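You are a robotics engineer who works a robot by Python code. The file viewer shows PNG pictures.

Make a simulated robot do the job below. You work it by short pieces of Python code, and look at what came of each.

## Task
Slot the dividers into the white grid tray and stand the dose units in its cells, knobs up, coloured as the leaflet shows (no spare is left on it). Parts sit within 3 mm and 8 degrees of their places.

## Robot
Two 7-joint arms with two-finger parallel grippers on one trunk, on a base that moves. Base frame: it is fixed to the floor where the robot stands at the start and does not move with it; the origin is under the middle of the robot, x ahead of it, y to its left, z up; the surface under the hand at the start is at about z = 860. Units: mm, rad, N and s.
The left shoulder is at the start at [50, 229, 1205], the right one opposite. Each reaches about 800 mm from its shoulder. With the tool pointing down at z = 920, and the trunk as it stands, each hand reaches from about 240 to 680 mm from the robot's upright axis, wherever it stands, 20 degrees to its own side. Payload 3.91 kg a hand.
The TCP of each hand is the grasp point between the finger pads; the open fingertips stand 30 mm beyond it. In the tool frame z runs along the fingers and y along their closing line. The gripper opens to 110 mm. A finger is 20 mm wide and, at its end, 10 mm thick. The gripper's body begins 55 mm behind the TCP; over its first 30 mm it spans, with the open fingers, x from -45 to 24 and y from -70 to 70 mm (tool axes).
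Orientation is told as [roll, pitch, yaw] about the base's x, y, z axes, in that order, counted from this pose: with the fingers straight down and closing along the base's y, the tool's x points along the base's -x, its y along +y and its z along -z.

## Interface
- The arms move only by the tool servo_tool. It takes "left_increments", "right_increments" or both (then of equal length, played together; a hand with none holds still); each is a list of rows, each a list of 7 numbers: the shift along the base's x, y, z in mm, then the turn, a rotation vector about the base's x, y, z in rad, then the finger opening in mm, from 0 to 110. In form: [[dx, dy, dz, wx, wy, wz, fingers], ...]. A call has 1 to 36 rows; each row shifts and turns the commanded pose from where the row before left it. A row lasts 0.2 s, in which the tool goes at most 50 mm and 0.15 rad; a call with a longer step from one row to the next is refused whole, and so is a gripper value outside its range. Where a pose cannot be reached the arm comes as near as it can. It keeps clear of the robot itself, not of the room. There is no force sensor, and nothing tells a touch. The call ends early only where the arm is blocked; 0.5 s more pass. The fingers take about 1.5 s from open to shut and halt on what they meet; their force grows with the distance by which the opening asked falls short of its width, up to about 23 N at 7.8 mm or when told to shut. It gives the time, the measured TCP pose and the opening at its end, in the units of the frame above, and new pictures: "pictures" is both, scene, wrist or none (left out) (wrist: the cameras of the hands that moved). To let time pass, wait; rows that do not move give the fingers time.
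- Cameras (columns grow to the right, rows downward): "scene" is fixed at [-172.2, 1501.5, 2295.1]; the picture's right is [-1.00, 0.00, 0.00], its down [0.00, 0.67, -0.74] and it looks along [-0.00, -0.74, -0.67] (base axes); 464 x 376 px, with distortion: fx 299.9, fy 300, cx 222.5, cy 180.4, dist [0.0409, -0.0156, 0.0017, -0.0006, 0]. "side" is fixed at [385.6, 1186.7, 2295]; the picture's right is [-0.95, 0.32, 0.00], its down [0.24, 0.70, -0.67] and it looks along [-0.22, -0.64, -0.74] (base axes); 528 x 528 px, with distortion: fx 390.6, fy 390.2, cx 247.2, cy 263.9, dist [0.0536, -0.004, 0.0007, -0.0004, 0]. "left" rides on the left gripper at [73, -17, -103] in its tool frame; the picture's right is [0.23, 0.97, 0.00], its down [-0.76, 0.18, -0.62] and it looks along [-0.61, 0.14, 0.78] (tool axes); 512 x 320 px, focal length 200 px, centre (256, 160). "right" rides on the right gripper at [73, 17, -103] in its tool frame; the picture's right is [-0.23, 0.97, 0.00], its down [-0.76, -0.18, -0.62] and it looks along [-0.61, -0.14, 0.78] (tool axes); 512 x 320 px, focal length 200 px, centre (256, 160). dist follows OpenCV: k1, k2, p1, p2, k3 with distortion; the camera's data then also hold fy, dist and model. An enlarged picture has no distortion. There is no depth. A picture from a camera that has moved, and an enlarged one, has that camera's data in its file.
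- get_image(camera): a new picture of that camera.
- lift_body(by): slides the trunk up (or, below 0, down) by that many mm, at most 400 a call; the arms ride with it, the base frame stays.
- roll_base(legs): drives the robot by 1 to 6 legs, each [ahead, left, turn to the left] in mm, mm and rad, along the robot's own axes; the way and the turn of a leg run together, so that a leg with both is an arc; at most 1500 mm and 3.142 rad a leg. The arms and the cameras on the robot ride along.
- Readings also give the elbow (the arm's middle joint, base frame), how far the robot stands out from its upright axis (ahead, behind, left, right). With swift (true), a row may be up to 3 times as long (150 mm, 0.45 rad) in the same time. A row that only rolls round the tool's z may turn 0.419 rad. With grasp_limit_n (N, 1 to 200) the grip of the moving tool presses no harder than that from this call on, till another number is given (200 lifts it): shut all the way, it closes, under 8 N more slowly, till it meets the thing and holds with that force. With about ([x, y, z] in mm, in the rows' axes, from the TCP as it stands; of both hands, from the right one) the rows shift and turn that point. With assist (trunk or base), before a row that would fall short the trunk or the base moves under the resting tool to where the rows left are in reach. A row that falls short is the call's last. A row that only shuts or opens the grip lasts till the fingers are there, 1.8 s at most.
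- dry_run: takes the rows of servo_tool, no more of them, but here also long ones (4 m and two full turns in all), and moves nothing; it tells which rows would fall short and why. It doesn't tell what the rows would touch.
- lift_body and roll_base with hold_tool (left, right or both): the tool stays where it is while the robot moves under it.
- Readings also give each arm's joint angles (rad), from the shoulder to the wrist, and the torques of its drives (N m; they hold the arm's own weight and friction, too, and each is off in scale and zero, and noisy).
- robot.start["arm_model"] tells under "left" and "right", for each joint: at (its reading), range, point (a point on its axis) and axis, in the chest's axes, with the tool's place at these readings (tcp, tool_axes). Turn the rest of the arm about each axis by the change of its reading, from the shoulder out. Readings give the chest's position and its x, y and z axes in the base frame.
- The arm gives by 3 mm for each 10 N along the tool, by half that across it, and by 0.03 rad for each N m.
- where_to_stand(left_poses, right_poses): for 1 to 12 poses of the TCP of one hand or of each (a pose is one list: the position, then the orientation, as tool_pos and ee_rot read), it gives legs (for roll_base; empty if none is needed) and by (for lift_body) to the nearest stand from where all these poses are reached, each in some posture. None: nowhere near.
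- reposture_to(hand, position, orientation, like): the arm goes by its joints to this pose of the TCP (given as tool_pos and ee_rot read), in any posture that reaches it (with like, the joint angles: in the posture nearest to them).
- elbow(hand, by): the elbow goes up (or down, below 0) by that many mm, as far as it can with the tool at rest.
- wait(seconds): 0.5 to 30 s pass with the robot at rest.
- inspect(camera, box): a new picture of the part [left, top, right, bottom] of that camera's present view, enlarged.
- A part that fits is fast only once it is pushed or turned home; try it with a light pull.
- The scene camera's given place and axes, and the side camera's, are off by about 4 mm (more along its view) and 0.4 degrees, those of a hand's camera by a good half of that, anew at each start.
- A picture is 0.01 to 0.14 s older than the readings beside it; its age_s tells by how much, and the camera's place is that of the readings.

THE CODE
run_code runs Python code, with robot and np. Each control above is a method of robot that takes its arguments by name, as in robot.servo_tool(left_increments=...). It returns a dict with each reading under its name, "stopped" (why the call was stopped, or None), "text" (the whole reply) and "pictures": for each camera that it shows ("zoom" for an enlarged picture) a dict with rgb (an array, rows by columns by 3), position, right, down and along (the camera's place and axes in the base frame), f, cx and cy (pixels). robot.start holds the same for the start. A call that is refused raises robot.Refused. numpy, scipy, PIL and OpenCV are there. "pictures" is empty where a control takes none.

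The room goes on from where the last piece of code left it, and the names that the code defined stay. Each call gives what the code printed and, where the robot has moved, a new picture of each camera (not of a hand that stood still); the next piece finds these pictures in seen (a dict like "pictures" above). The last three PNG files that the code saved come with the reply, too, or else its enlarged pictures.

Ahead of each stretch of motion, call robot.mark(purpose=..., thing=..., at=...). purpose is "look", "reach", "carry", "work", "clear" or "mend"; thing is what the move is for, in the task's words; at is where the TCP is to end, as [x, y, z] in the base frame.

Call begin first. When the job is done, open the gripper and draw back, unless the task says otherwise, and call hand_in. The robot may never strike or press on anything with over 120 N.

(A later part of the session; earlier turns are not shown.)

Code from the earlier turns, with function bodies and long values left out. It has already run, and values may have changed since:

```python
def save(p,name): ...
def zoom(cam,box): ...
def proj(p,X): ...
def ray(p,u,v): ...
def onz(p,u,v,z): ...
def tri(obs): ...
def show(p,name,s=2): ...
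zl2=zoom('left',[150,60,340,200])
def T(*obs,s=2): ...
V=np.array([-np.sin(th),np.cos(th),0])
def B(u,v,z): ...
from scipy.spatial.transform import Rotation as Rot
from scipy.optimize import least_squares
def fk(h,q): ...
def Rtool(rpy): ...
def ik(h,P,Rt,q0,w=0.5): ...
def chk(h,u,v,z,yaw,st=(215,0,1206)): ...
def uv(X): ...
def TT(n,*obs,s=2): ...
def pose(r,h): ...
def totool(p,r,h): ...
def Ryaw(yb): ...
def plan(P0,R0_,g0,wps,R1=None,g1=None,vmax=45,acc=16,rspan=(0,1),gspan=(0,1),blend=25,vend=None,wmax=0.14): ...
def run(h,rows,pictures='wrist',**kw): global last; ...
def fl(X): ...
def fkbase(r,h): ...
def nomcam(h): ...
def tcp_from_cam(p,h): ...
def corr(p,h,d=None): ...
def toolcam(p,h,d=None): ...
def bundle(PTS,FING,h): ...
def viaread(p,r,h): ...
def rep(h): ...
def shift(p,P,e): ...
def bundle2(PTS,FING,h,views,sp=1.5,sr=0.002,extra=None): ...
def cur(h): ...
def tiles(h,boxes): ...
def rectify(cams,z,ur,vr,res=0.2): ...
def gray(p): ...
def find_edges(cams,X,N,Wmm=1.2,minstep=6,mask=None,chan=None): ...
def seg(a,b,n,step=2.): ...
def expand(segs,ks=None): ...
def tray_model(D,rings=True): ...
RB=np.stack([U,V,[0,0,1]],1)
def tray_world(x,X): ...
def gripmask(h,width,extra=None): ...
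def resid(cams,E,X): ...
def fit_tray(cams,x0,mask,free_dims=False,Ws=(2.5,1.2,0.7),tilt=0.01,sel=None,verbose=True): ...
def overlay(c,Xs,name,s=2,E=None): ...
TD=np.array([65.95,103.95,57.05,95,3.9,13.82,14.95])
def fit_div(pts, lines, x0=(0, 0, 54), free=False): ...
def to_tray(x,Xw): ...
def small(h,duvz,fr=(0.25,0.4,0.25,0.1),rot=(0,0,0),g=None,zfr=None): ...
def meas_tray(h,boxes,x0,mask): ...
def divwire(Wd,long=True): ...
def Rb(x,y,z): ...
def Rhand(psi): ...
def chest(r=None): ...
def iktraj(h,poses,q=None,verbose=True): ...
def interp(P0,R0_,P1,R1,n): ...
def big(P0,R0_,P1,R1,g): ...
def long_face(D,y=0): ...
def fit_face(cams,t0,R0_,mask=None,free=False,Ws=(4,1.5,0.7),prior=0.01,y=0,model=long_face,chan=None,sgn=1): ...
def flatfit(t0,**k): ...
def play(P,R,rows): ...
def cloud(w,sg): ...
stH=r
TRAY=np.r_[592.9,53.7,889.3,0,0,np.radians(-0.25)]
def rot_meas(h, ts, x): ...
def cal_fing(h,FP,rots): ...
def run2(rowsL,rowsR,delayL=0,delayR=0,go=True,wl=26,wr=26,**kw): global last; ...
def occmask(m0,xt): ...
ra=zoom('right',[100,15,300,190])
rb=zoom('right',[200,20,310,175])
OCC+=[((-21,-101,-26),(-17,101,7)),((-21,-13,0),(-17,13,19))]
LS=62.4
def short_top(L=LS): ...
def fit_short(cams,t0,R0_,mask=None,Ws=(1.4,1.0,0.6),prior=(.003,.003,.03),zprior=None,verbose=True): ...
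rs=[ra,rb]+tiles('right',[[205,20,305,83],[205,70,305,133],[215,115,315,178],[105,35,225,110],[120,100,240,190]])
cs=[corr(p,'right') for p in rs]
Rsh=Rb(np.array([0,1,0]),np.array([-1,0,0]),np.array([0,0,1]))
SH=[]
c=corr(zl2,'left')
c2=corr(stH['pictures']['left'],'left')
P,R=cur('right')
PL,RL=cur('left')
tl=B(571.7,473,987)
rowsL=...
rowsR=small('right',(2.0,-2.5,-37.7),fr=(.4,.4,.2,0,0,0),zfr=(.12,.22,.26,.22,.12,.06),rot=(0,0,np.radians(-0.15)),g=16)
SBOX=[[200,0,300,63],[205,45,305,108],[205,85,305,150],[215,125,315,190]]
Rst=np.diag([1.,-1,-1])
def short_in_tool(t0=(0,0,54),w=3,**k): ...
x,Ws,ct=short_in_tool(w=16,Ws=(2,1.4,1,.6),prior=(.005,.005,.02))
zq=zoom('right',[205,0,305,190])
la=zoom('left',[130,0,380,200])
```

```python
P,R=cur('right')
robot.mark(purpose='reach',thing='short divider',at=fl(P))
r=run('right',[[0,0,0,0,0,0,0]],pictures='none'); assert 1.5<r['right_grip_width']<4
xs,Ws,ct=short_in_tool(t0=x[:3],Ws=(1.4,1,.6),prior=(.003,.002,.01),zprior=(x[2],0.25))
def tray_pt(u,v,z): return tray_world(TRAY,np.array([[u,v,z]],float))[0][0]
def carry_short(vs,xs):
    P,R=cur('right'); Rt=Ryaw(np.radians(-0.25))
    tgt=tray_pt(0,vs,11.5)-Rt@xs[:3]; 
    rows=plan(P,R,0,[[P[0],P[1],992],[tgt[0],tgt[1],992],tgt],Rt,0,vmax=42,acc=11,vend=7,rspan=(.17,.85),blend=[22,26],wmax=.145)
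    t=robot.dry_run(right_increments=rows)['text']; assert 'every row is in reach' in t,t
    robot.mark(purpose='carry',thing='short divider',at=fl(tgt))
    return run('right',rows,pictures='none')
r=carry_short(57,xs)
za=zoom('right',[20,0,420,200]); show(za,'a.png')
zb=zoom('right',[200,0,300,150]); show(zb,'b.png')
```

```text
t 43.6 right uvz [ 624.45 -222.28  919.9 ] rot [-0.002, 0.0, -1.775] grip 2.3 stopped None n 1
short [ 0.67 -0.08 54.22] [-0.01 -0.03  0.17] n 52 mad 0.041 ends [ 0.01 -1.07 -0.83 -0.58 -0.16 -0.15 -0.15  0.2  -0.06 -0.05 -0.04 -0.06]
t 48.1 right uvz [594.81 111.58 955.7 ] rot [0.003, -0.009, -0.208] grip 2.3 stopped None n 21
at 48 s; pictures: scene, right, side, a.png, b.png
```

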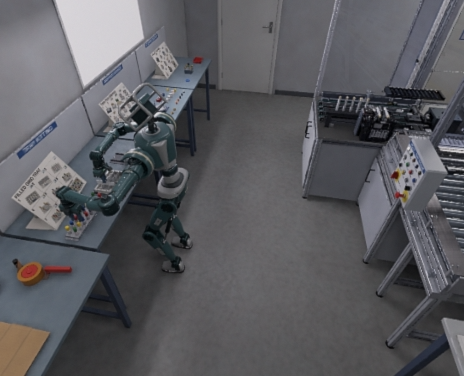

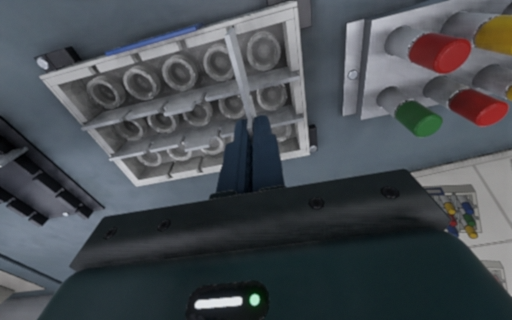

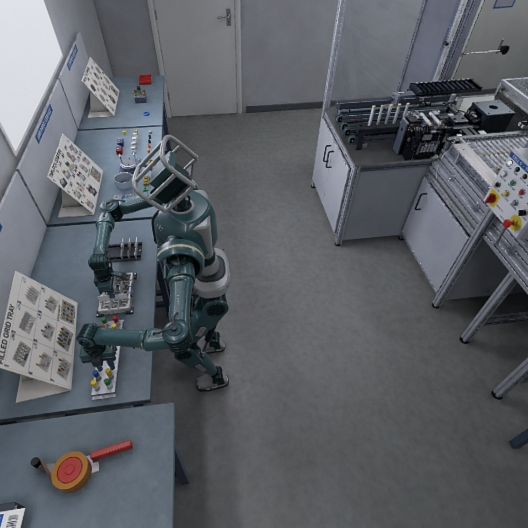

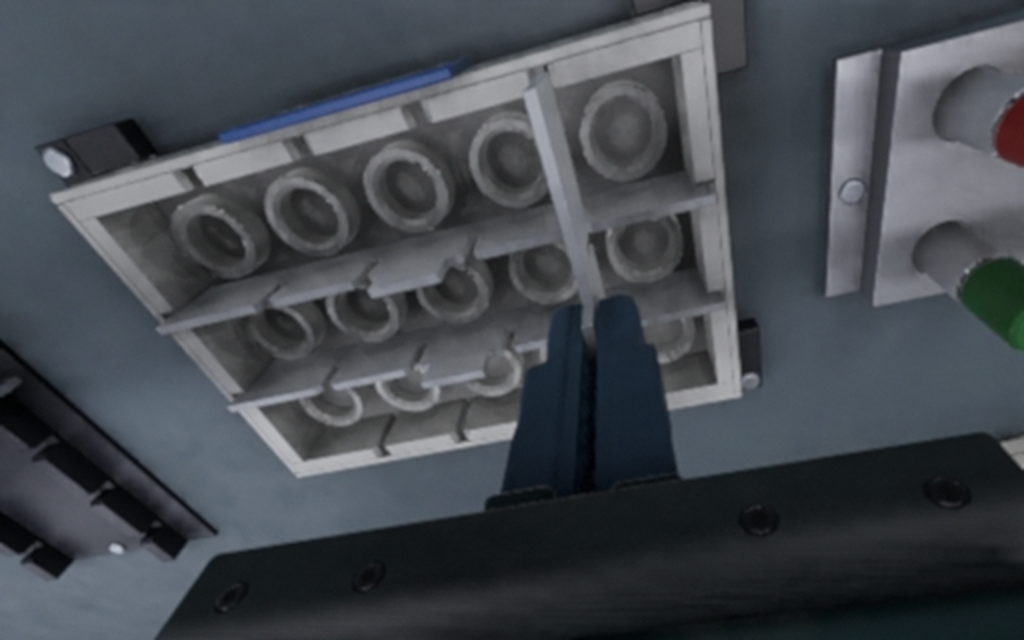

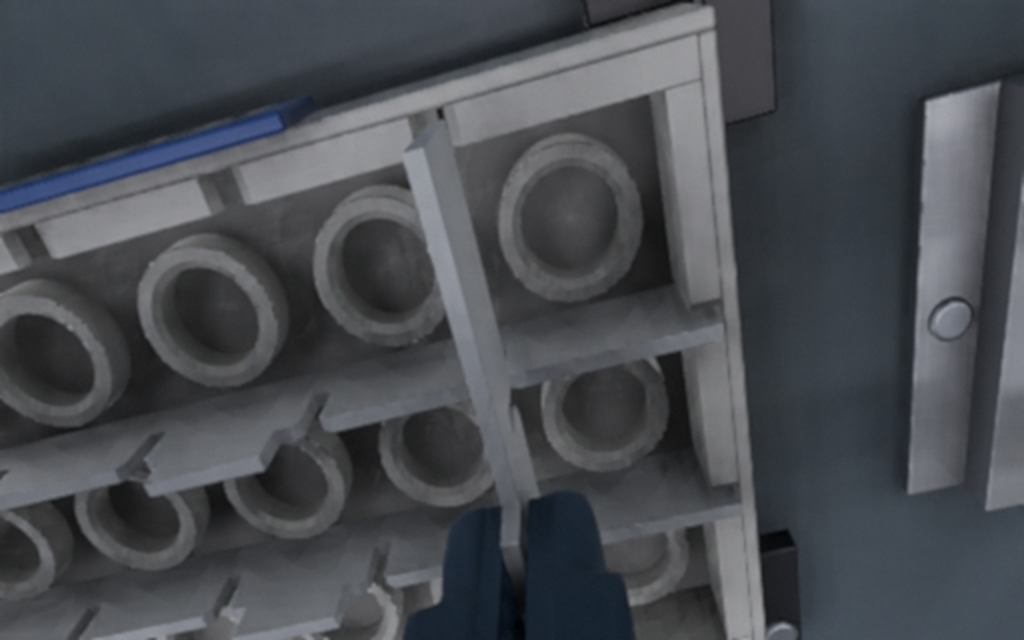

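```python
SHORTBOX=[((-64,-3,5),(64,3,58))]
def boxes_for(h,pts,size=(115,72)):
    """tiles that cover the projected points"""
    p=robot.get_image(camera=h)['pictures'][h]; q=proj(corr(p,h),pts); dep=(pts-p['position'])@p['along']
    q=q[(dep>10)&(q[:,0]>0)&(q[:,0]<512)&(q[:,1]>0)&(q[:,1]<205)]
    lo=np.maximum(q.min(0)-4,0); hi=np.minimum(q.max(0)+4,[512,205]); n=np.ceil((hi-lo)/size).astype(int); out=[]
    for i in range(n[0]):
        for j in range(n[1]):
            a=lo+(hi-lo)/n*[i,j]; b=lo+(hi-lo)/n*[i+1,j+1]
            if np.sum((q[:,0]>a[0])&(q[:,0]<b[0])&(q[:,1]>a[1])&(q[:,1]<b[1]))>8: out.append([int(max(a[0]-2,0)),int(max(a[1]-2,0)),int(min(b[0]+2,512)),int(b[1]+2)])
    return out
def tray_now(h,w,extra):
    bx=boxes_for(h,tray_world(TRAY,tray_model(TD)[0])[0])
    return meas_tray(h,bx,TRAY,occmask(gripmask(h,w,extra),TRAY))
xt,P,R,ts,cs=tray_now('right',3,SHORTBOX)
print(to_tray(xt,Ws([[62,0,0],[0,0,0],[-62,0,0],[0,0,32]])@R.T+P))
overlay(corr(zb,'right'),[(tray_world(xt,tray_model(TD)[0])[0],(255,0,0))],'a.png')
ze=zoom('right',[205,10,265,50]); 
edge=np.array([[LS,y,h] for y in(-1.5,1.5) for h in np.linspace(0,32,9)]+[[LS,y,h] for y in(-.75,0,.75) for h in(0,32)])
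overlay(toolcam(ze,'right'),[(Ws(np.r_[short_top()[0],edge]),(255,0,0))],'b.png')
zf=zoom('right',[222,100,282,140]); overlay(toolcam(zf,'right'),[(Ws(short_top()[0]),(255,0,0))],'c.png')
```

```text
tray [592.52  53.86 889.93] [ 0.23  0.08 -0.24]  n 480 mad 0.063
[[-61.62  58.93  10.99]
 [  0.38  58.7   11.52]
 [ 62.38  58.46  12.06]
 [  0.11  58.68  43.52]]
at 48 s; pictures: a.png, b.png, c.png
```

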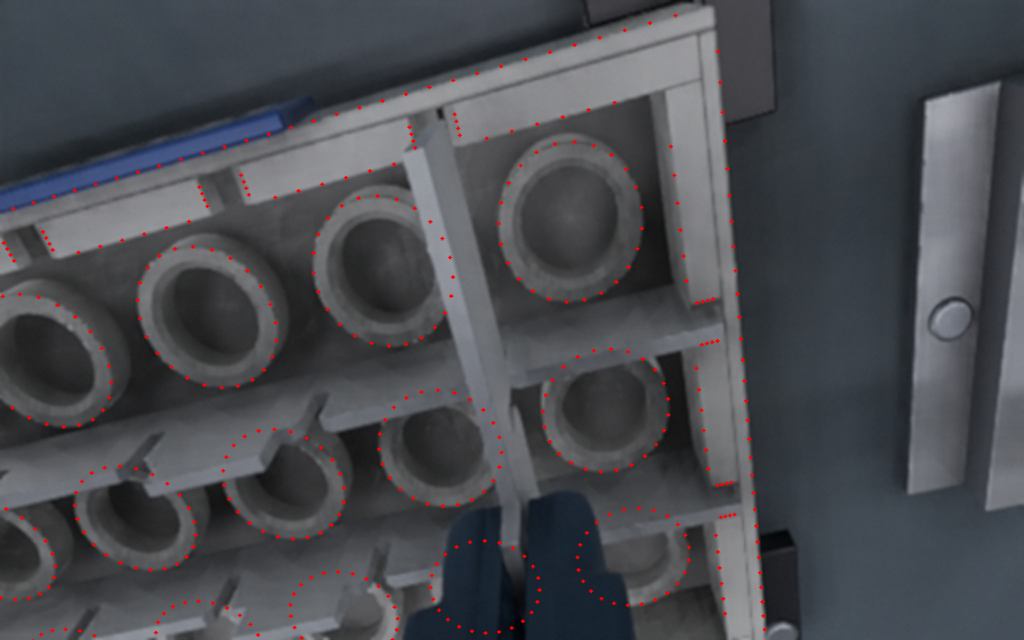

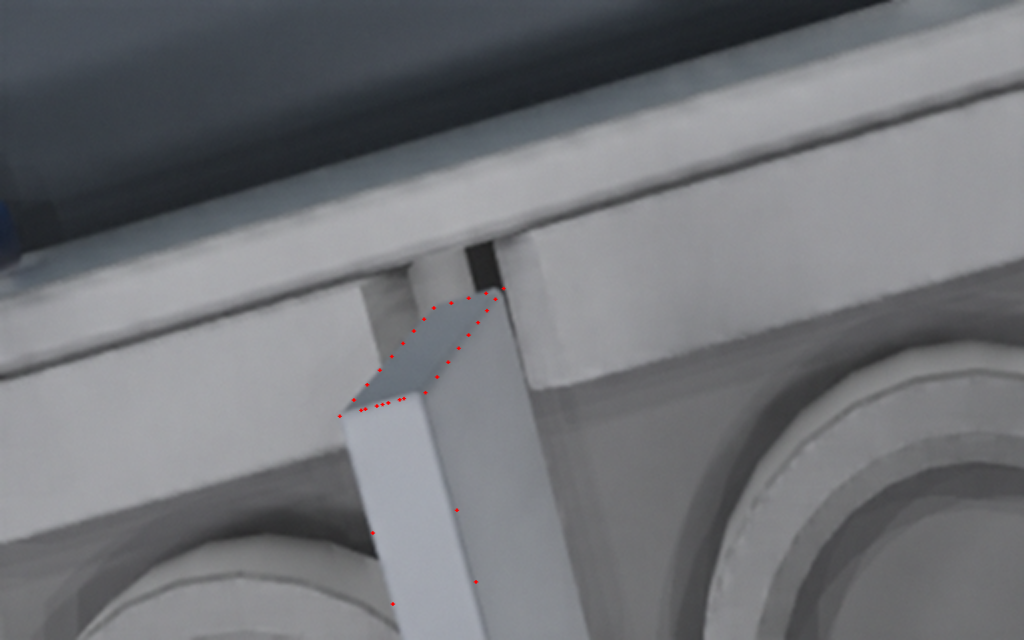

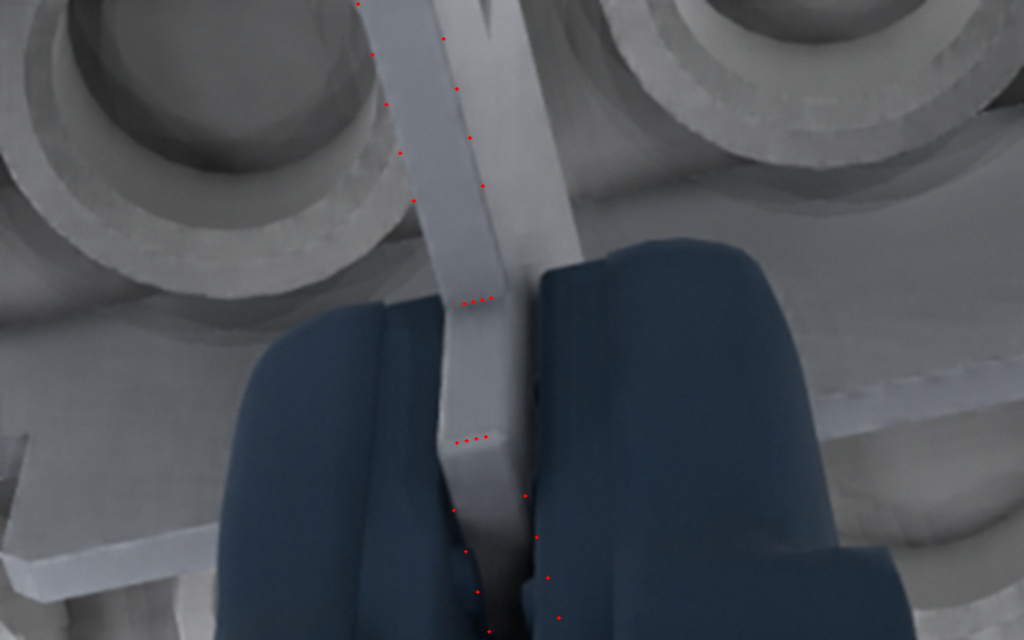

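```python
def short_state(Ws,verbose=True):
    xt,P,R,ts,cs=tray_now('right',3,SHORTBOX); Q=to_tray(xt,Ws([[62,0,0],[0,0,0],[-62,0,0]])@R.T+P); print(Q); return Q,xt
def short_corr(Q,vs,ztgt,kr=0.8):
    pitch=(Q[2,2]-Q[0,2])/124*kr; yaw=-(Q[2,1]-Q[0,1])/124*kr
    if abs(pitch)<0.003: pitch=0
    if abs(yaw)<0.002: yaw=0
    return (-Q[1,0]+54*pitch,vs-Q[1,1],ztgt-Q[1,2]),(0,pitch,yaw)
Q=to_tray(xt,Ws([[62,0,0],[0,0,0],[-62,0,0]])@R.T+P)
d,w=short_corr(Q,57,2.0); print(d,w)
P,R=cur('right'); robot.mark(purpose='carry',thing='short divider',at=fl(P+RB@d))
r=run('right',small('right',d,fr=(.7,.3,0,0),zfr=(.15,.3,.35,.2),rot=w),pictures='none')
Q,xt=short_state(Ws)
ze=zoom('right',[205,10,265,50]); overlay(toolcam(ze,'right'),[(Ws(np.r_[short_top()[0],edge]),(255,0,0))],'b.png')
```

```text
(np.float64(-0.008482770777860527), np.float64(-1.6966616317694587), np.float64(-9.524595134150688)) (0, np.float64(0.00694630735820817), np.float64(0.0030237888684147432))
t 49.2 right uvz [594.67 108.8  945.7 ] rot [-0.002, 0.001, -0.208] grip 2.3 stopped None n 4
tray [592.95  53.48 888.65] [ 0.05  0.13 -0.21]  n 473 mad 0.075
[[-62.26  56.58   1.6 ]
 [ -0.26  56.37   1.67]
 [ 61.74  56.17   1.75]]
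at 49 s; pictures: scene, right, side, b.png
```

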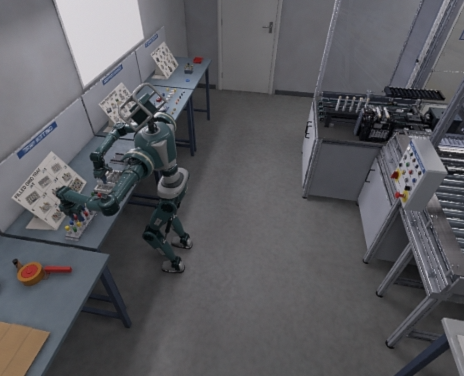

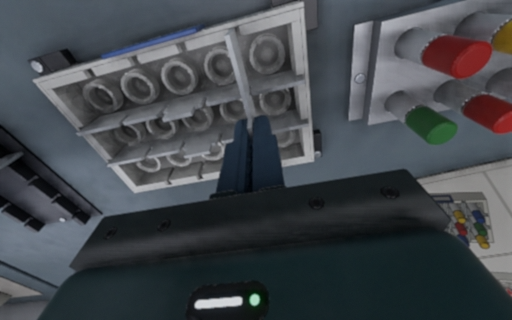

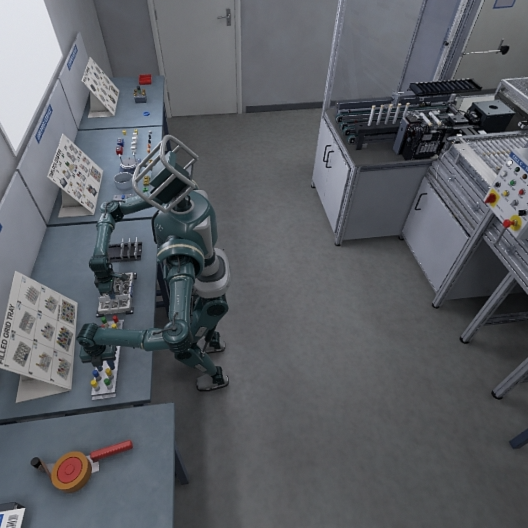

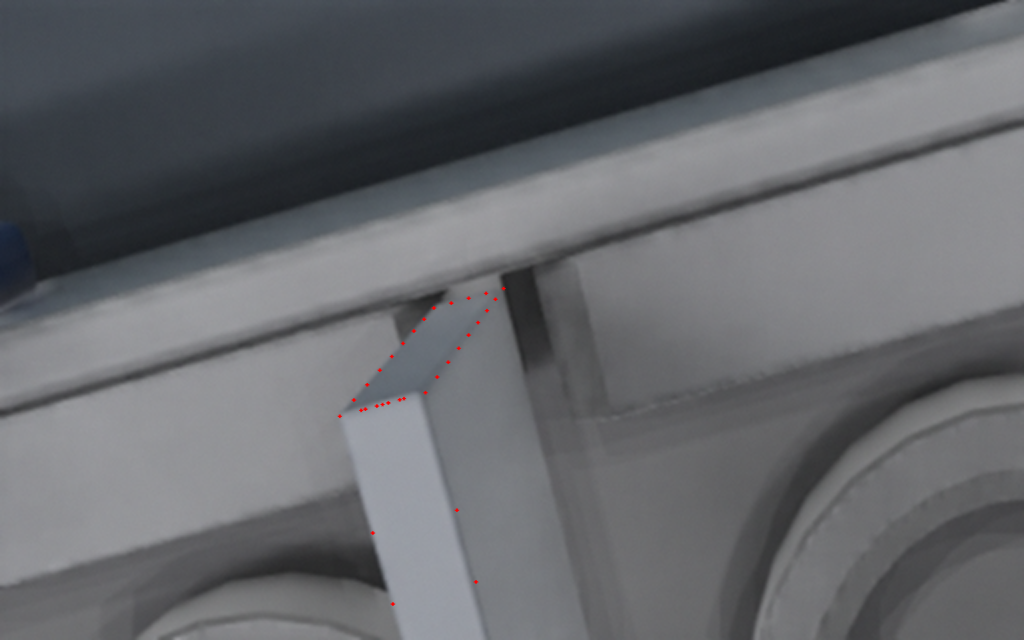

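```python
def inhand_shift(Ws,xs):
    x2,W2,ct=short_in_tool(t0=xs[:3],Ws=(1.0,.6),prior=(.003,.01,.01),zprior=(xs[2],0.5),verbose=False)
    return x2
def seat_short(Q,vs,Ws,xs):
    P,R=cur('right'); d=(np.clip(-Q[1,0]*.7,-.5,.5),np.clip((vs-Q[1,1])*.7,-.6,.6),-5-Q[1,2])
    robot.mark(purpose='carry',thing='short divider',at=fl(P+B(d[0],d[1],-25.6-Q[1,2])))
    r=run('right',small('right',d,fr=(1,0,0),zfr=(.2,.45,.35)),pictures='none'); print(r['right_joint torques'])
    Q,xt=short_state(Ws)
    if Q[1,2]>-4 or abs(Q[2,2]-Q[0,2])>1.5: print('NOT ENTERED'); return Q
    d=(np.clip(-Q[1,0]*.5,-.5,.5),np.clip((vs-Q[1,1])*.5,-.5,.5),-27.2-Q[1,2])
    r=run('right',small('right',d,fr=(1,0,0,0,0),zfr=(.15,.3,.3,.17,.08)),pictures='none'); print(r['right_joint torques'])
    Q,xt=short_state(Ws); return Q
Q=seat_short(Q,57,Ws,xs)
zb=zoom('right',[200,0,300,150]); overlay(toolcam(zb,'right'),[(Ws(short_top()[0]),(255,0,0))],'b.png')
```

```text
t 50.1 right uvz [595.52 110.61 936.9 ] rot [-0.002, 0.001, -0.208] grip 2.3 stopped None n 3
[8.11, -2.48, 5.96, 1.46, -0.02, 0.01, 0.08]
tray [592.92  53.27 888.72] [ 0.2   0.   -0.21]  n 476 mad 0.069
[[-61.67  57.66  -5.43]
 [  0.33  57.43  -5.43]
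 [ 62.33  57.19  -5.44]]
t 51.3 right uvz [594.27 109.74 916.8 ] rot [-0.002, 0.001, -0.208] grip 2.3 stopped None n 5
[7.26, -3.03, 5.0, 1.21, 0.0, -0.07, 0.02]
tray [592.91  52.96 889.21] [ 0.16  0.08 -0.17]  n 378 mad 0.069
[[-61.54  56.95 -25.76]
 [  0.46  56.73 -25.74]
 [ 62.46  56.51 -25.72]]
at 51 s; pictures: scene, right, side, b.png
```

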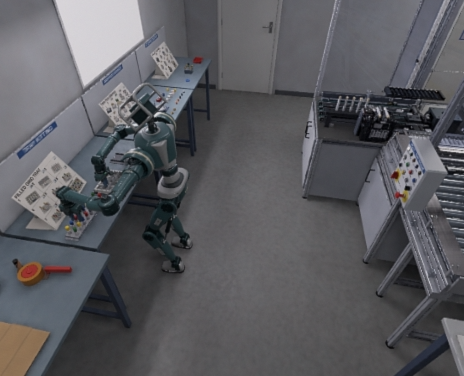

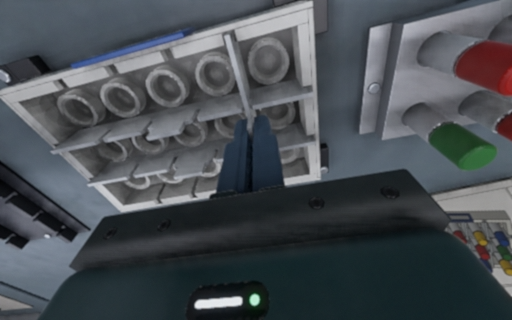

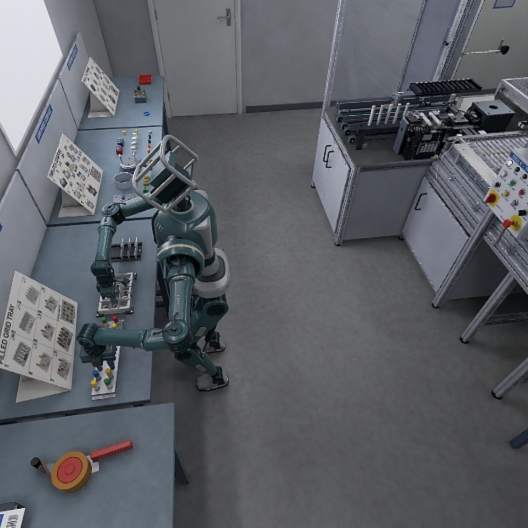

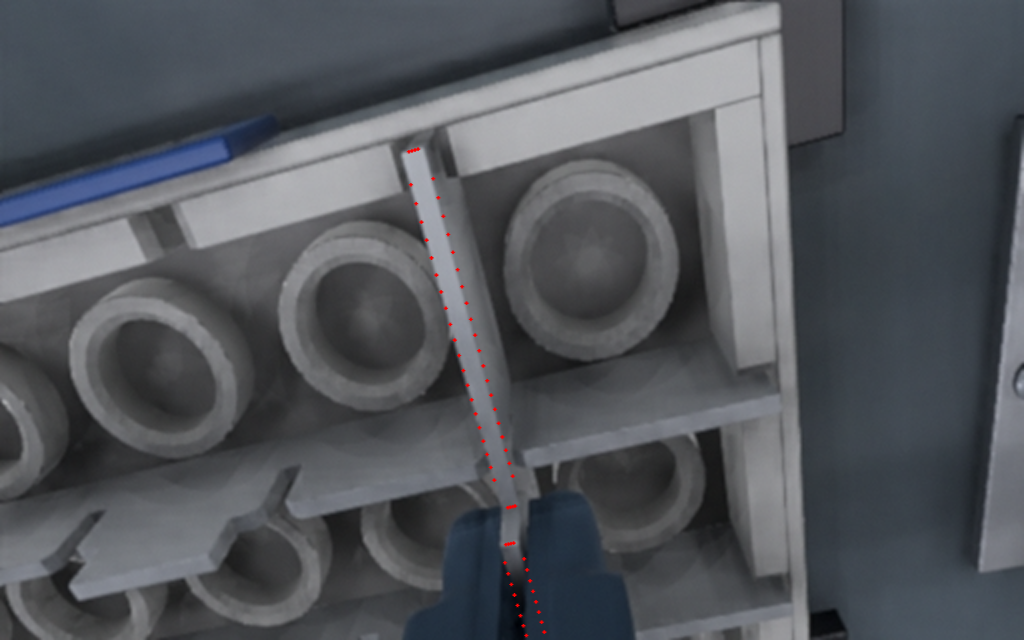

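```python
def add_short_occ(vs): OCC.extend([((-63,vs-2,-26),(63,vs+2,7)),((-13,vs-2,0),(13,vs+2,19))])
add_short_occ(57)
def to_short(us,vs=-222.0):
    P,R=cur('right'); robot.mark(purpose='clear',thing='short divider',at=fl(P))
    run('right',[[0,0,0,0,0,0,16]],pictures='none'); P,R=cur('right')
    tgt=B(us,vs,952); Rt=Ryaw(np.radians(-90.3))
    rows=plan(P,R,16,[[P[0],P[1],972],[tgt[0],tgt[1],972],tgt],Rt,16,vmax=45,acc=12,vend=9,rspan=(.1,.95),blend=[26,12],wmax=.148)
    t=robot.dry_run(right_increments=rows)['text']; assert 'every row is in reach' in t,t
    robot.mark(purpose='reach',thing='short divider',at=fl(B(us,vs,920)))
    run('right',rows,pictures='none')
    P,R=cur('right'); t0=R.T@(B(us,vs,866.2)-P)
    ts=tiles('right',[[200,15,300,78],[205,60,305,123],[215,110,315,175]]); ct=[toolcam(p,'right') for p in ts]
    x,W_=fit_short(ct,t0,Rst,None,Ws=(2.6,1.4,1,.6),prior=(.005,.005,.02))
    zq=zoom('right',[205,0,305,190]); overlay(toolcam(zq,'right'),[(W_(short_top()[0]),(255,0,0))],'a.png')
    return x
x=to_short(590.0)
```

```text
t 51.9 right uvz [594.35 109.34 916.7 ] rot [-0.002, 0.001, -0.207] grip 16.2 stopped None n 1
t 55.7 right uvz [ 591.16 -221.25  951.1 ] rot [0.002, 0.003, -1.78] grip 16.2 stopped None n 17
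short [ 0.62  0.25 84.44] [0.18 0.2  0.3 ] n 97 mad 0.043 ends [-0.79 -0.51 -0.24  0.02 -0.31  0.15  0.08  0.05  0.04  0.   -0.02 -0.02  2.11 -0.13  0.31  0.28]
at 56 s; pictures: scene, right, side, a.png
```

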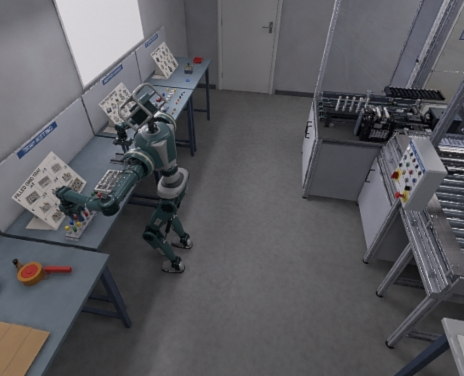

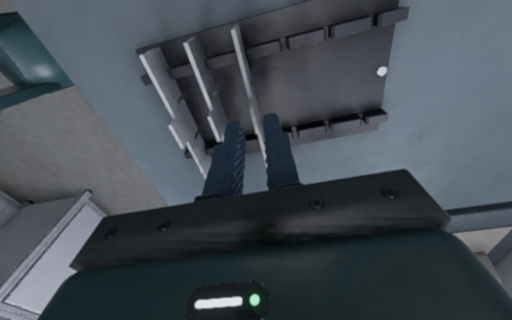

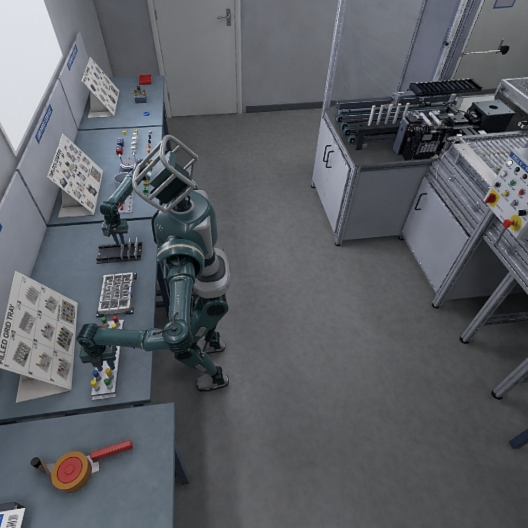

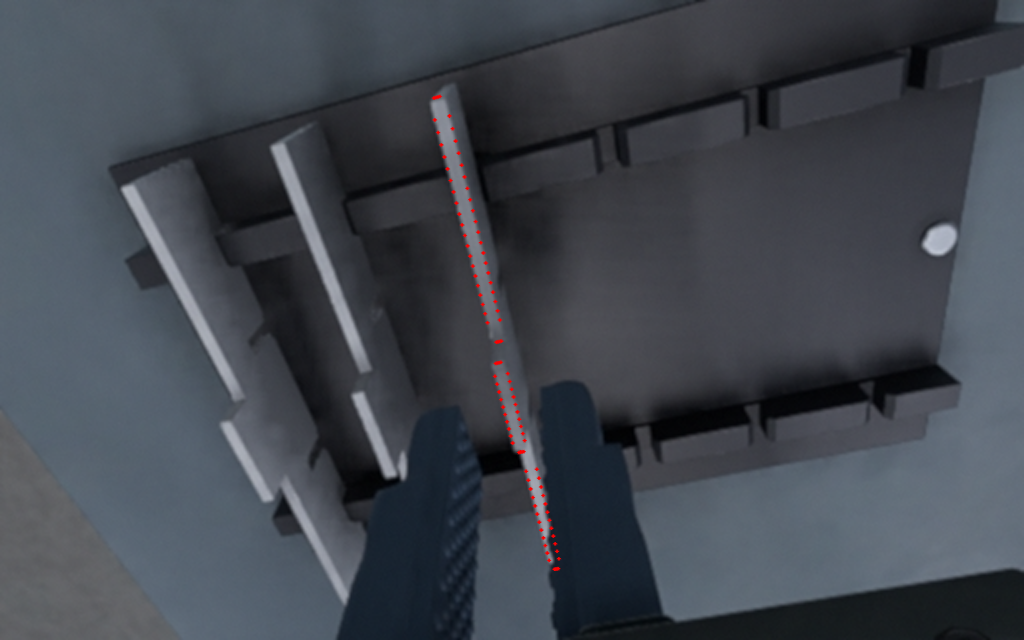

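```python
def short_top(L=LS):
    S=[]
    def s(a,b,n,k): S.append((np.array(a,float),np.array(b,float),np.array(n,float),k))
    for y in(1,-1):
        s((16,1.5*y,32),(60,1.5*y,32),(0,y,0),20); s((-60,1.5*y,32),(-24,1.5*y,32),(0,y,0),12); s((-10,1.5*y,44),(10,1.5*y,44),(0,y,0),10)
    s((L,-.7,0),(L,.7,0),(1,0,0),6); s((-L,-.8,32),(-L,.8,32),(-1,0,0),4)
    s((L,1.5,4),(L,1.5,4.001),(1,0,0),1)
    s((L,-1.5,4),(L,-1.5,28),(0,-1,0),8)
    for e in(1,-1): s((e*12,-.8,44),(e*12,.8,44),(e,0,0),4)
    s((12,-.8,32),(12,.8,32),(-1,0,0),4)
    return expand(S)
def grab_short(x):
    P,R=cur('right'); dz=x[2]-54; d=uv(R@np.array([x[0],x[1],0]))+[0,0,-dz]
    rows=small('right',d,fr=(.6,.4,0,0,0),zfr=(.15,.3,.3,.17,.08),rot=(0,0,-x[5]*.6))
    rows[-1][6]=12; rows.append([0,0,0,0,0,0,0])
    robot.mark(purpose='reach',thing='short divider',at=fl(P+RB@d))
    r=run('right',rows,pictures='none'); assert 1.5<r['right_grip_width']<4
    xs,Ws,ct=short_in_tool(t0=(0,0,54),Ws=(1.4,1,.6,.4),prior=(.003,.002,.01),zprior=(54,0.5))
    return xs,Ws
def endpic(Ws,name):
    ze=zoom('right',[205,10,265,50]); overlay(toolcam(ze,'right'),[(Ws(np.r_[short_top()[0],edge]),(255,0,0))],name)
xs,Ws=grab_short(x); endpic(Ws,'a.png')
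r=carry_short(19,xs)
Q,xt=short_state(Ws); endpic(Ws,'b.png')
zb=zoom('right',[200,0,300,150]); overlay(toolcam(zb,'right'),[(Ws(short_top()[0]),(255,0,0))],'c.png')
```

```text
t 57.4 right uvz [ 590.54 -221.68  922.6 ] rot [0.0, 0.003, -1.78] grip 2.6 stopped None n 6
short [-1.21 -0.42 58.06] [-0.05 -0.07  0.04] n 55 mad 0.013 ends [0.01 0.   0.   0.   0.01 0.01 0.18]
t 61.9 right uvz [591.88  74.13 957.7 ] rot [0.001, -0.01, -0.209] grip 2.6 stopped None n 21
tray [591.99  52.5  888.69] [ 0.05  0.05 -0.23]  n 438 mad 0.077
[[-60.9   20.14  10.1 ]
 [  1.1   19.94  10.76]
 [ 63.1   19.74  11.41]]
at 62 s; pictures: scene, right, side, a.png, b.png, c.png
```

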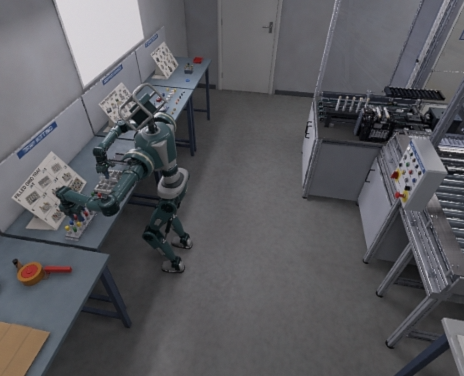

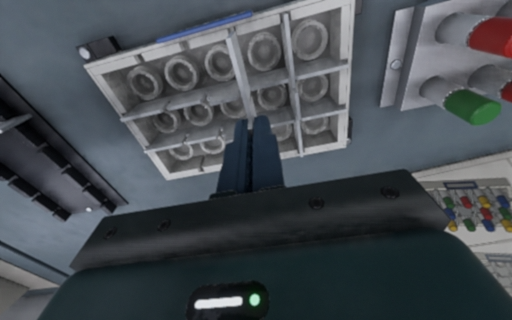

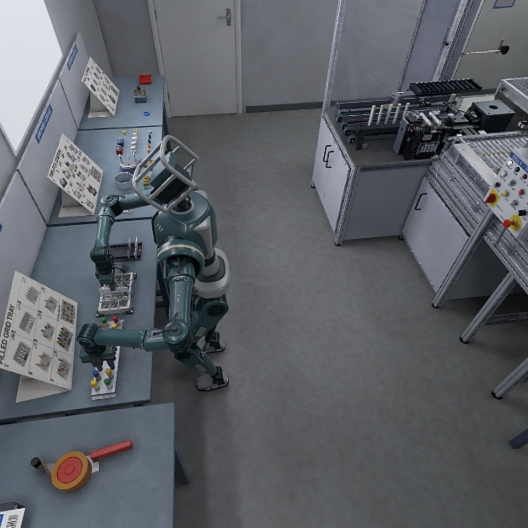

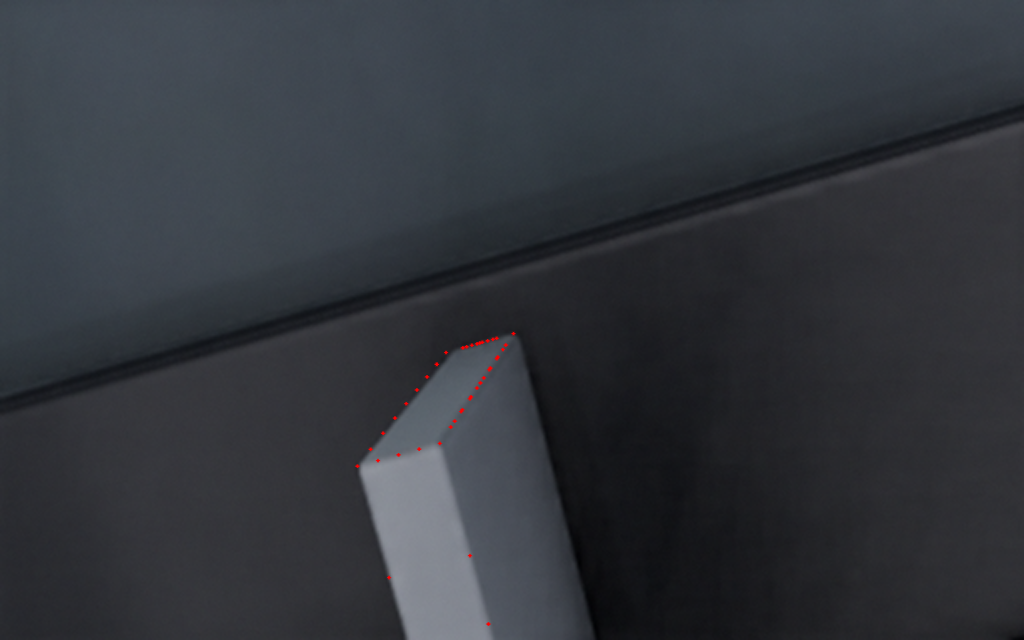

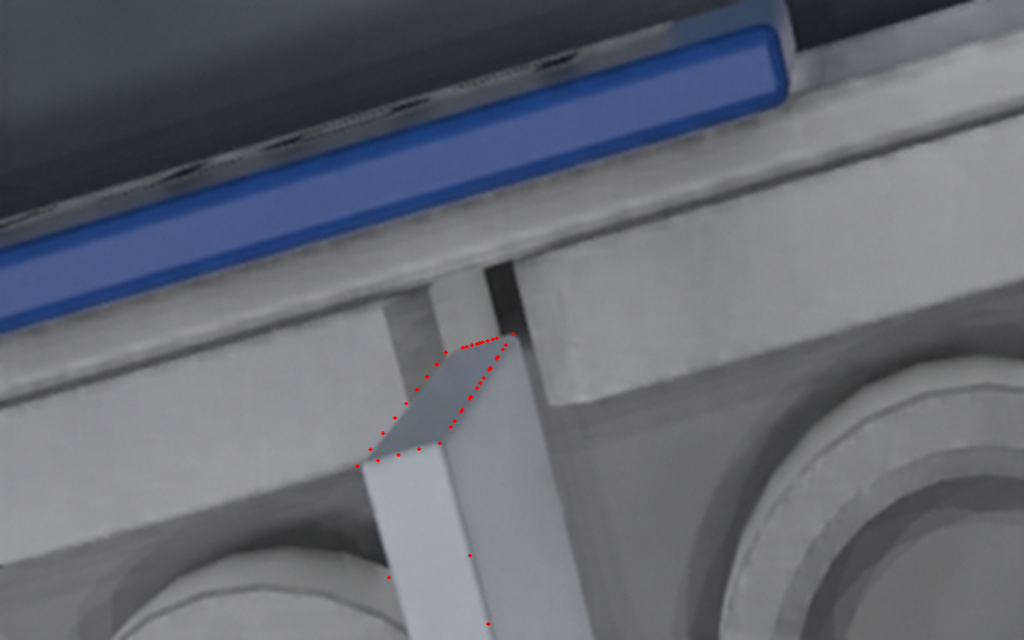

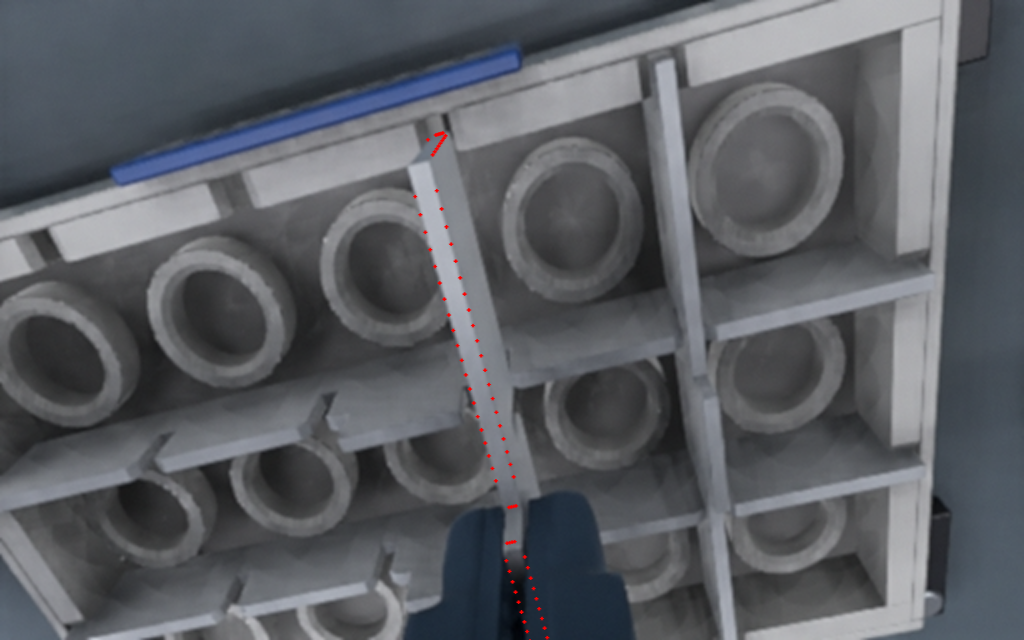

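```python
zf=zoom('right',[222,100,282,140]); overlay(toolcam(zf,'right'),[(Ws(short_top()[0]),(255,0,0))],'a.png')
def mkW(x):
    return lambda X:(np.atleast_2d(np.array(X,float))-[0,0,32])@(Rot.from_rotvec(x[3:6]).as_matrix()@Rst).T+Rst@[0,0,32]+x[:3]
for z in(56,57):
    x2=np.array([-1.21+(58.06-z)*0.075,-0.42+(58.06-z)*0.12,z,0,0,0.002]); overlay(toolcam(zf,'right'),[(mkW(x2)(short_top()[0]),(255,0,0))],'b.png' if z==56 else 'c.png')
```

```text
at 62 s; pictures: a.png, b.png, c.png
```

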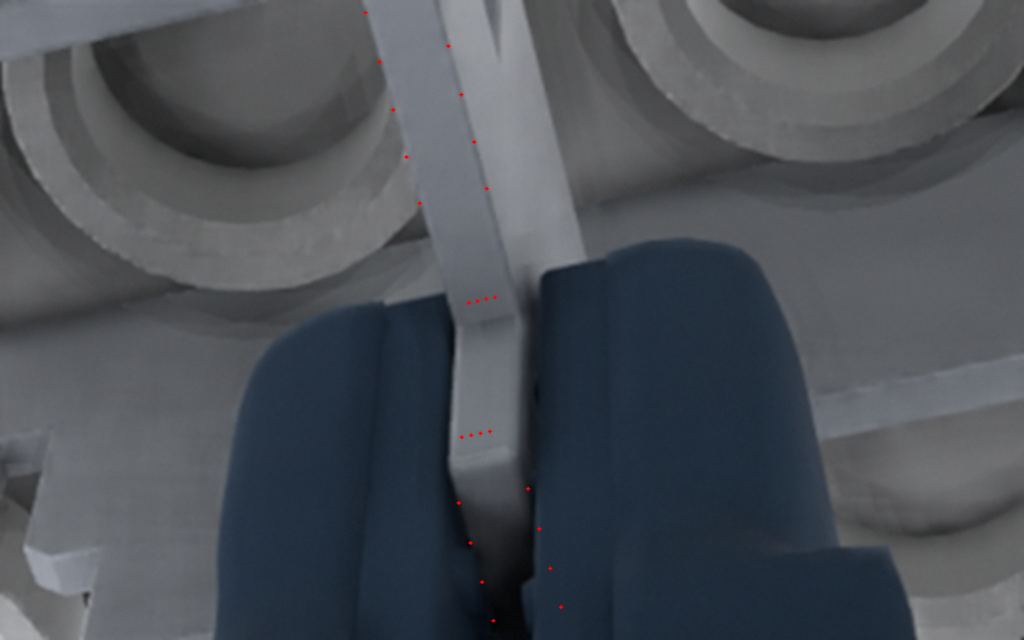

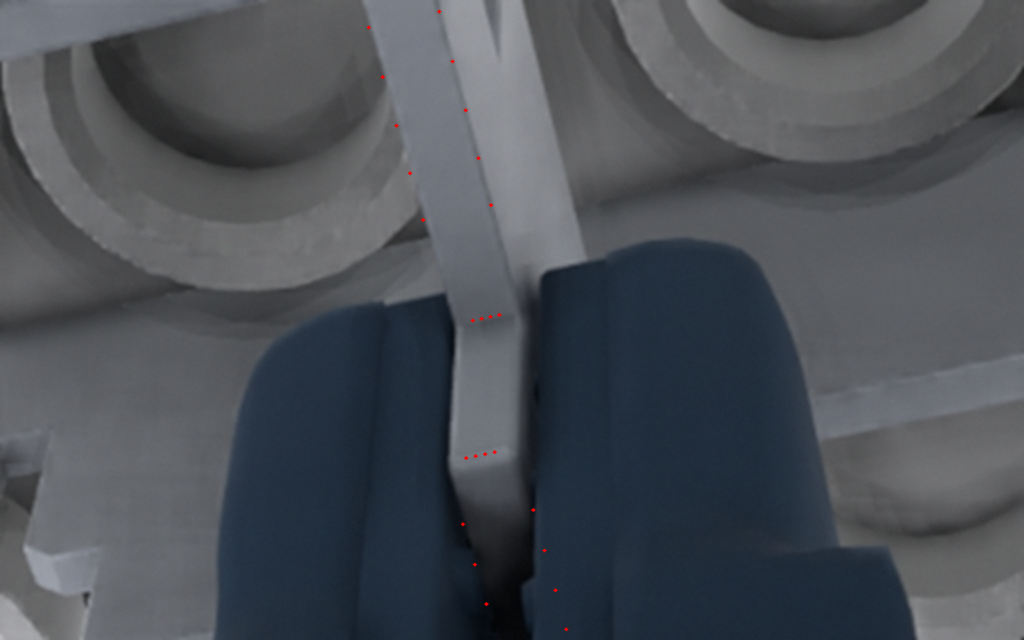

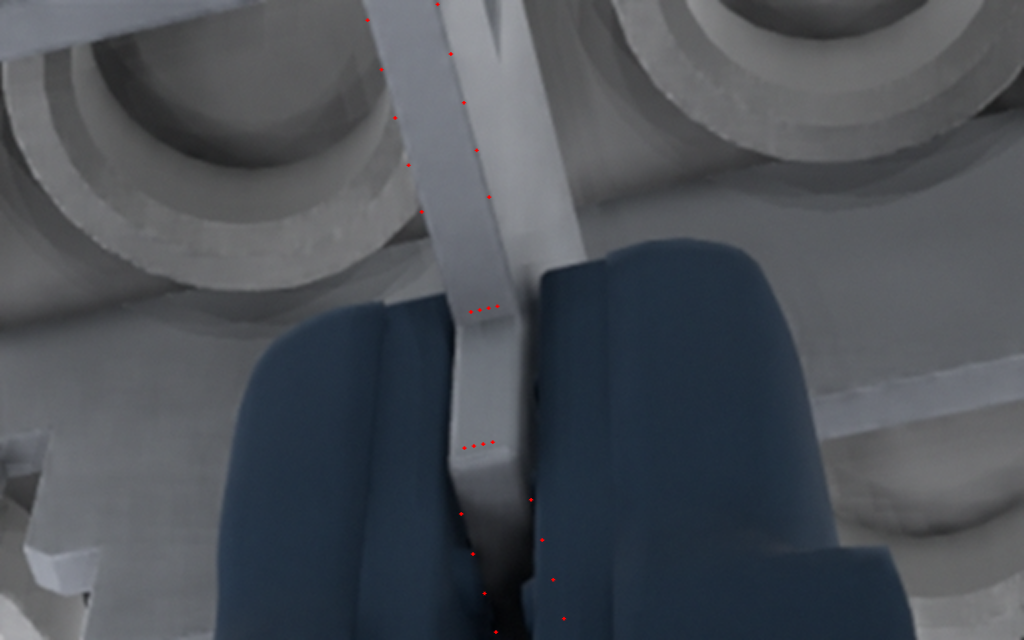

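```python
xs=np.array([-1.03,-0.14,55.7,0,0,0.001]); Ws=mkW(xs)
def place_short(vs,Ws,xs):
    Q,xt=short_state(Ws); d,w=short_corr(Q,vs,2.0); print(np.array(d),np.array(w))
    P,R=cur('right'); robot.mark(purpose='carry',thing='short divider',at=fl(P+RB@d))
    run('right',small('right',d,fr=(.7,.3,0,0),zfr=(.15,.3,.35,.2),rot=w),pictures='none')
    Q,xt=short_state(Ws)
    if abs(Q[1,0])>0.9 or abs(Q[1,1]-vs)>1.2 or Q[1,2]>3.5: print('CHECK'); return Q
    return seat_short(Q,vs,Ws,xs)
Q=place_short(19,Ws,xs)
zb=zoom('right',[200,0,300,150]); overlay(toolcam(zb,'right'),[(Ws(short_top()[0]),(255,0,0))],'c.png')
```

```text
tray [591.99  52.5  888.69] [ 0.05  0.05 -0.23]  n 439 mad 0.077
[[-61.14  20.41  12.53]
 [  0.86  20.19  13.11]
 [ 62.86  19.97  13.7 ]]
[ -0.45  -1.19 -11.11] [0.   0.01 0.  ]
t 63.1 right uvz [593.7   71.75 947.4 ] rot [0.0, 0.0, -0.209] grip 2.6 stopped None n 4
tray [592.42  52.3  888.89] [-0.    0.19 -0.35]  n 438 mad 0.082
[[-62.    19.16   2.39]
 [ -0.    18.92   2.42]
 [ 62.    18.68   2.45]]
t 64.0 right uvz [591.68  72.15 939.5 ] rot [-0.002, 0.0, -0.209] grip 2.6 stopped None n 3
[8.0, -1.85, 6.04, 1.45, -0.03, -0.01, 0.01]
tray [592.76  53.24 889.44] [ 0.    0.01 -0.26]  n 442 mad 0.081
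[[-62.2   19.12  -4.91]
 [ -0.2   18.92  -4.85]
 [ 61.8   18.72  -4.79]]
t 65.2 right uvz [593.48  73.33 919.1 ] rot [-0.002, 0.001, -0.207] grip 2.6 stopped None n 5
[7.37, -1.43, 5.31, 1.6, 0.09, 0.02, 0.02]
tray [593.79  53.31 889.59] [ 0.11  0.16 -0.41]  n 367 mad 0.078
[[-61.51  19.42 -25.85]
 [  0.49  19.37 -25.9 ]
 [ 62.49  19.33 -25.95]]
at 65 s; pictures: scene, right, side, c.png
```

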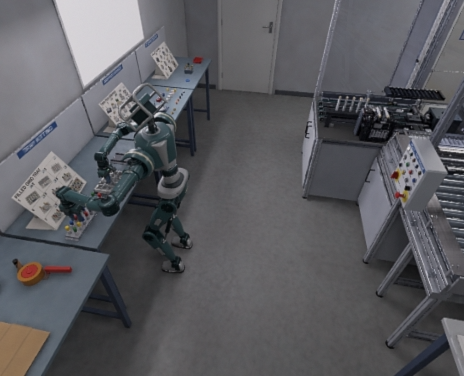

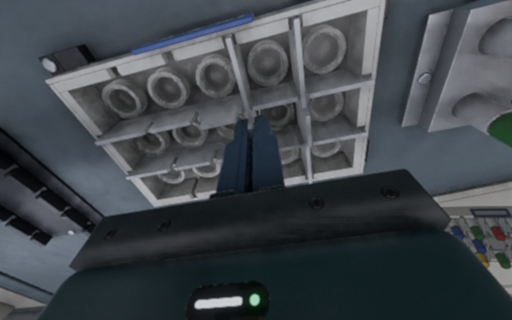

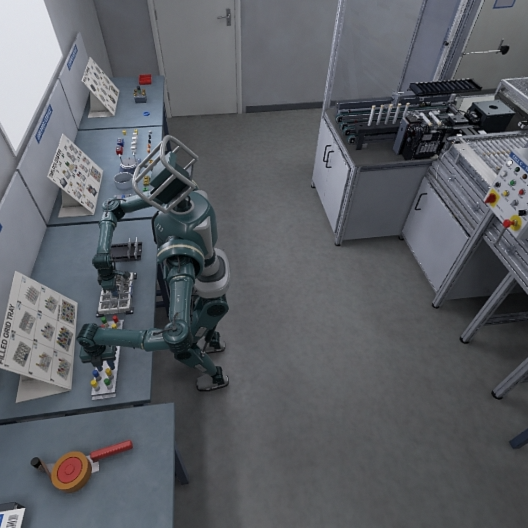

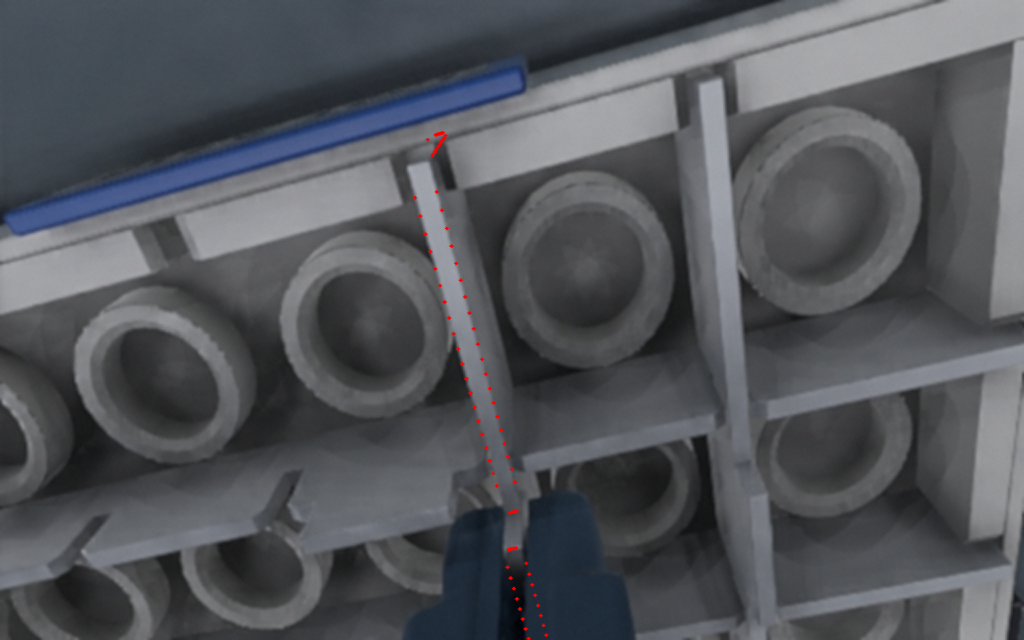

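```python
add_short_occ(19)
def grab_short(x):
    P,R=cur('right'); dz=0.5*(x[2]+P[2]-866.2)-54; d=uv(R@np.array([x[0],x[1],0]))+[0,0,-dz]
    rows=small('right',d,fr=(.6,.4,0,0,0),zfr=(.15,.3,.3,.17,.08),rot=(0,0,-x[5]*.6))
    rows[-1][6]=12; rows.append([0,0,0,0,0,0,0])
    robot.mark(purpose='reach',thing='short divider',at=fl(P+RB@d))
    r=run('right',rows,pictures='none'); assert 1.5<r['right_grip_width']<4
    z0=cur('right')[0][2]-866.2
    xs,Ws,ct=short_in_tool(t0=(-0.3,-0.1,z0),Ws=(1.4,1,.6,.4),prior=(.003,.002,.01),zprior=(z0,0.25))
    return xs,Ws
x=to_short(556.0,-221.7)
assert abs(x[1])<3 and abs(x[0])<4
xs,Ws=grab_short(x); endpic(Ws,'b.png')
zf=zoom('right',[222,100,282,140]); overlay(toolcam(zf,'right'),[(Ws(short_top()[0]),(255,0,0))],'c.png')
```

```text
t 65.8 right uvz [593.01  73.13 917.6 ] rot [-0.001, 0.006, -0.205] grip 16.3 stopped None n 1
t 69.6 right uvz [ 555.1 -221.1  951.5] rot [0.001, -0.005, -1.774] grip 16.3 stopped None n 17
short [ 0.75  0.26 86.19] [ 0.08 -0.01  0.1 ] n 103 mad 0.024 ends [ 0.   -0.   -0.    0.    0.    0.01  0.13 -0.01  0.49  0.48  0.46  0.78  0.63  0.57  0.61  0.04 -0.02 -0.07]
t 71.3 right uvz [ 556.49 -221.93  920.9 ] rot [-0.001, -0.007, -1.776] grip 2.4 stopped None n 6
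short [ 0.12 -0.05 54.29] [-0.05 -0.03  0.11] n 60 mad 0.016 ends [-0.   -0.01 -0.01 -0.01 -0.01 -0.01  0.16 -0.03 -0.03 -0.02 -0.06 -0.16]
at 71 s; pictures: scene, right, side, a.png, b.png, c.png
```

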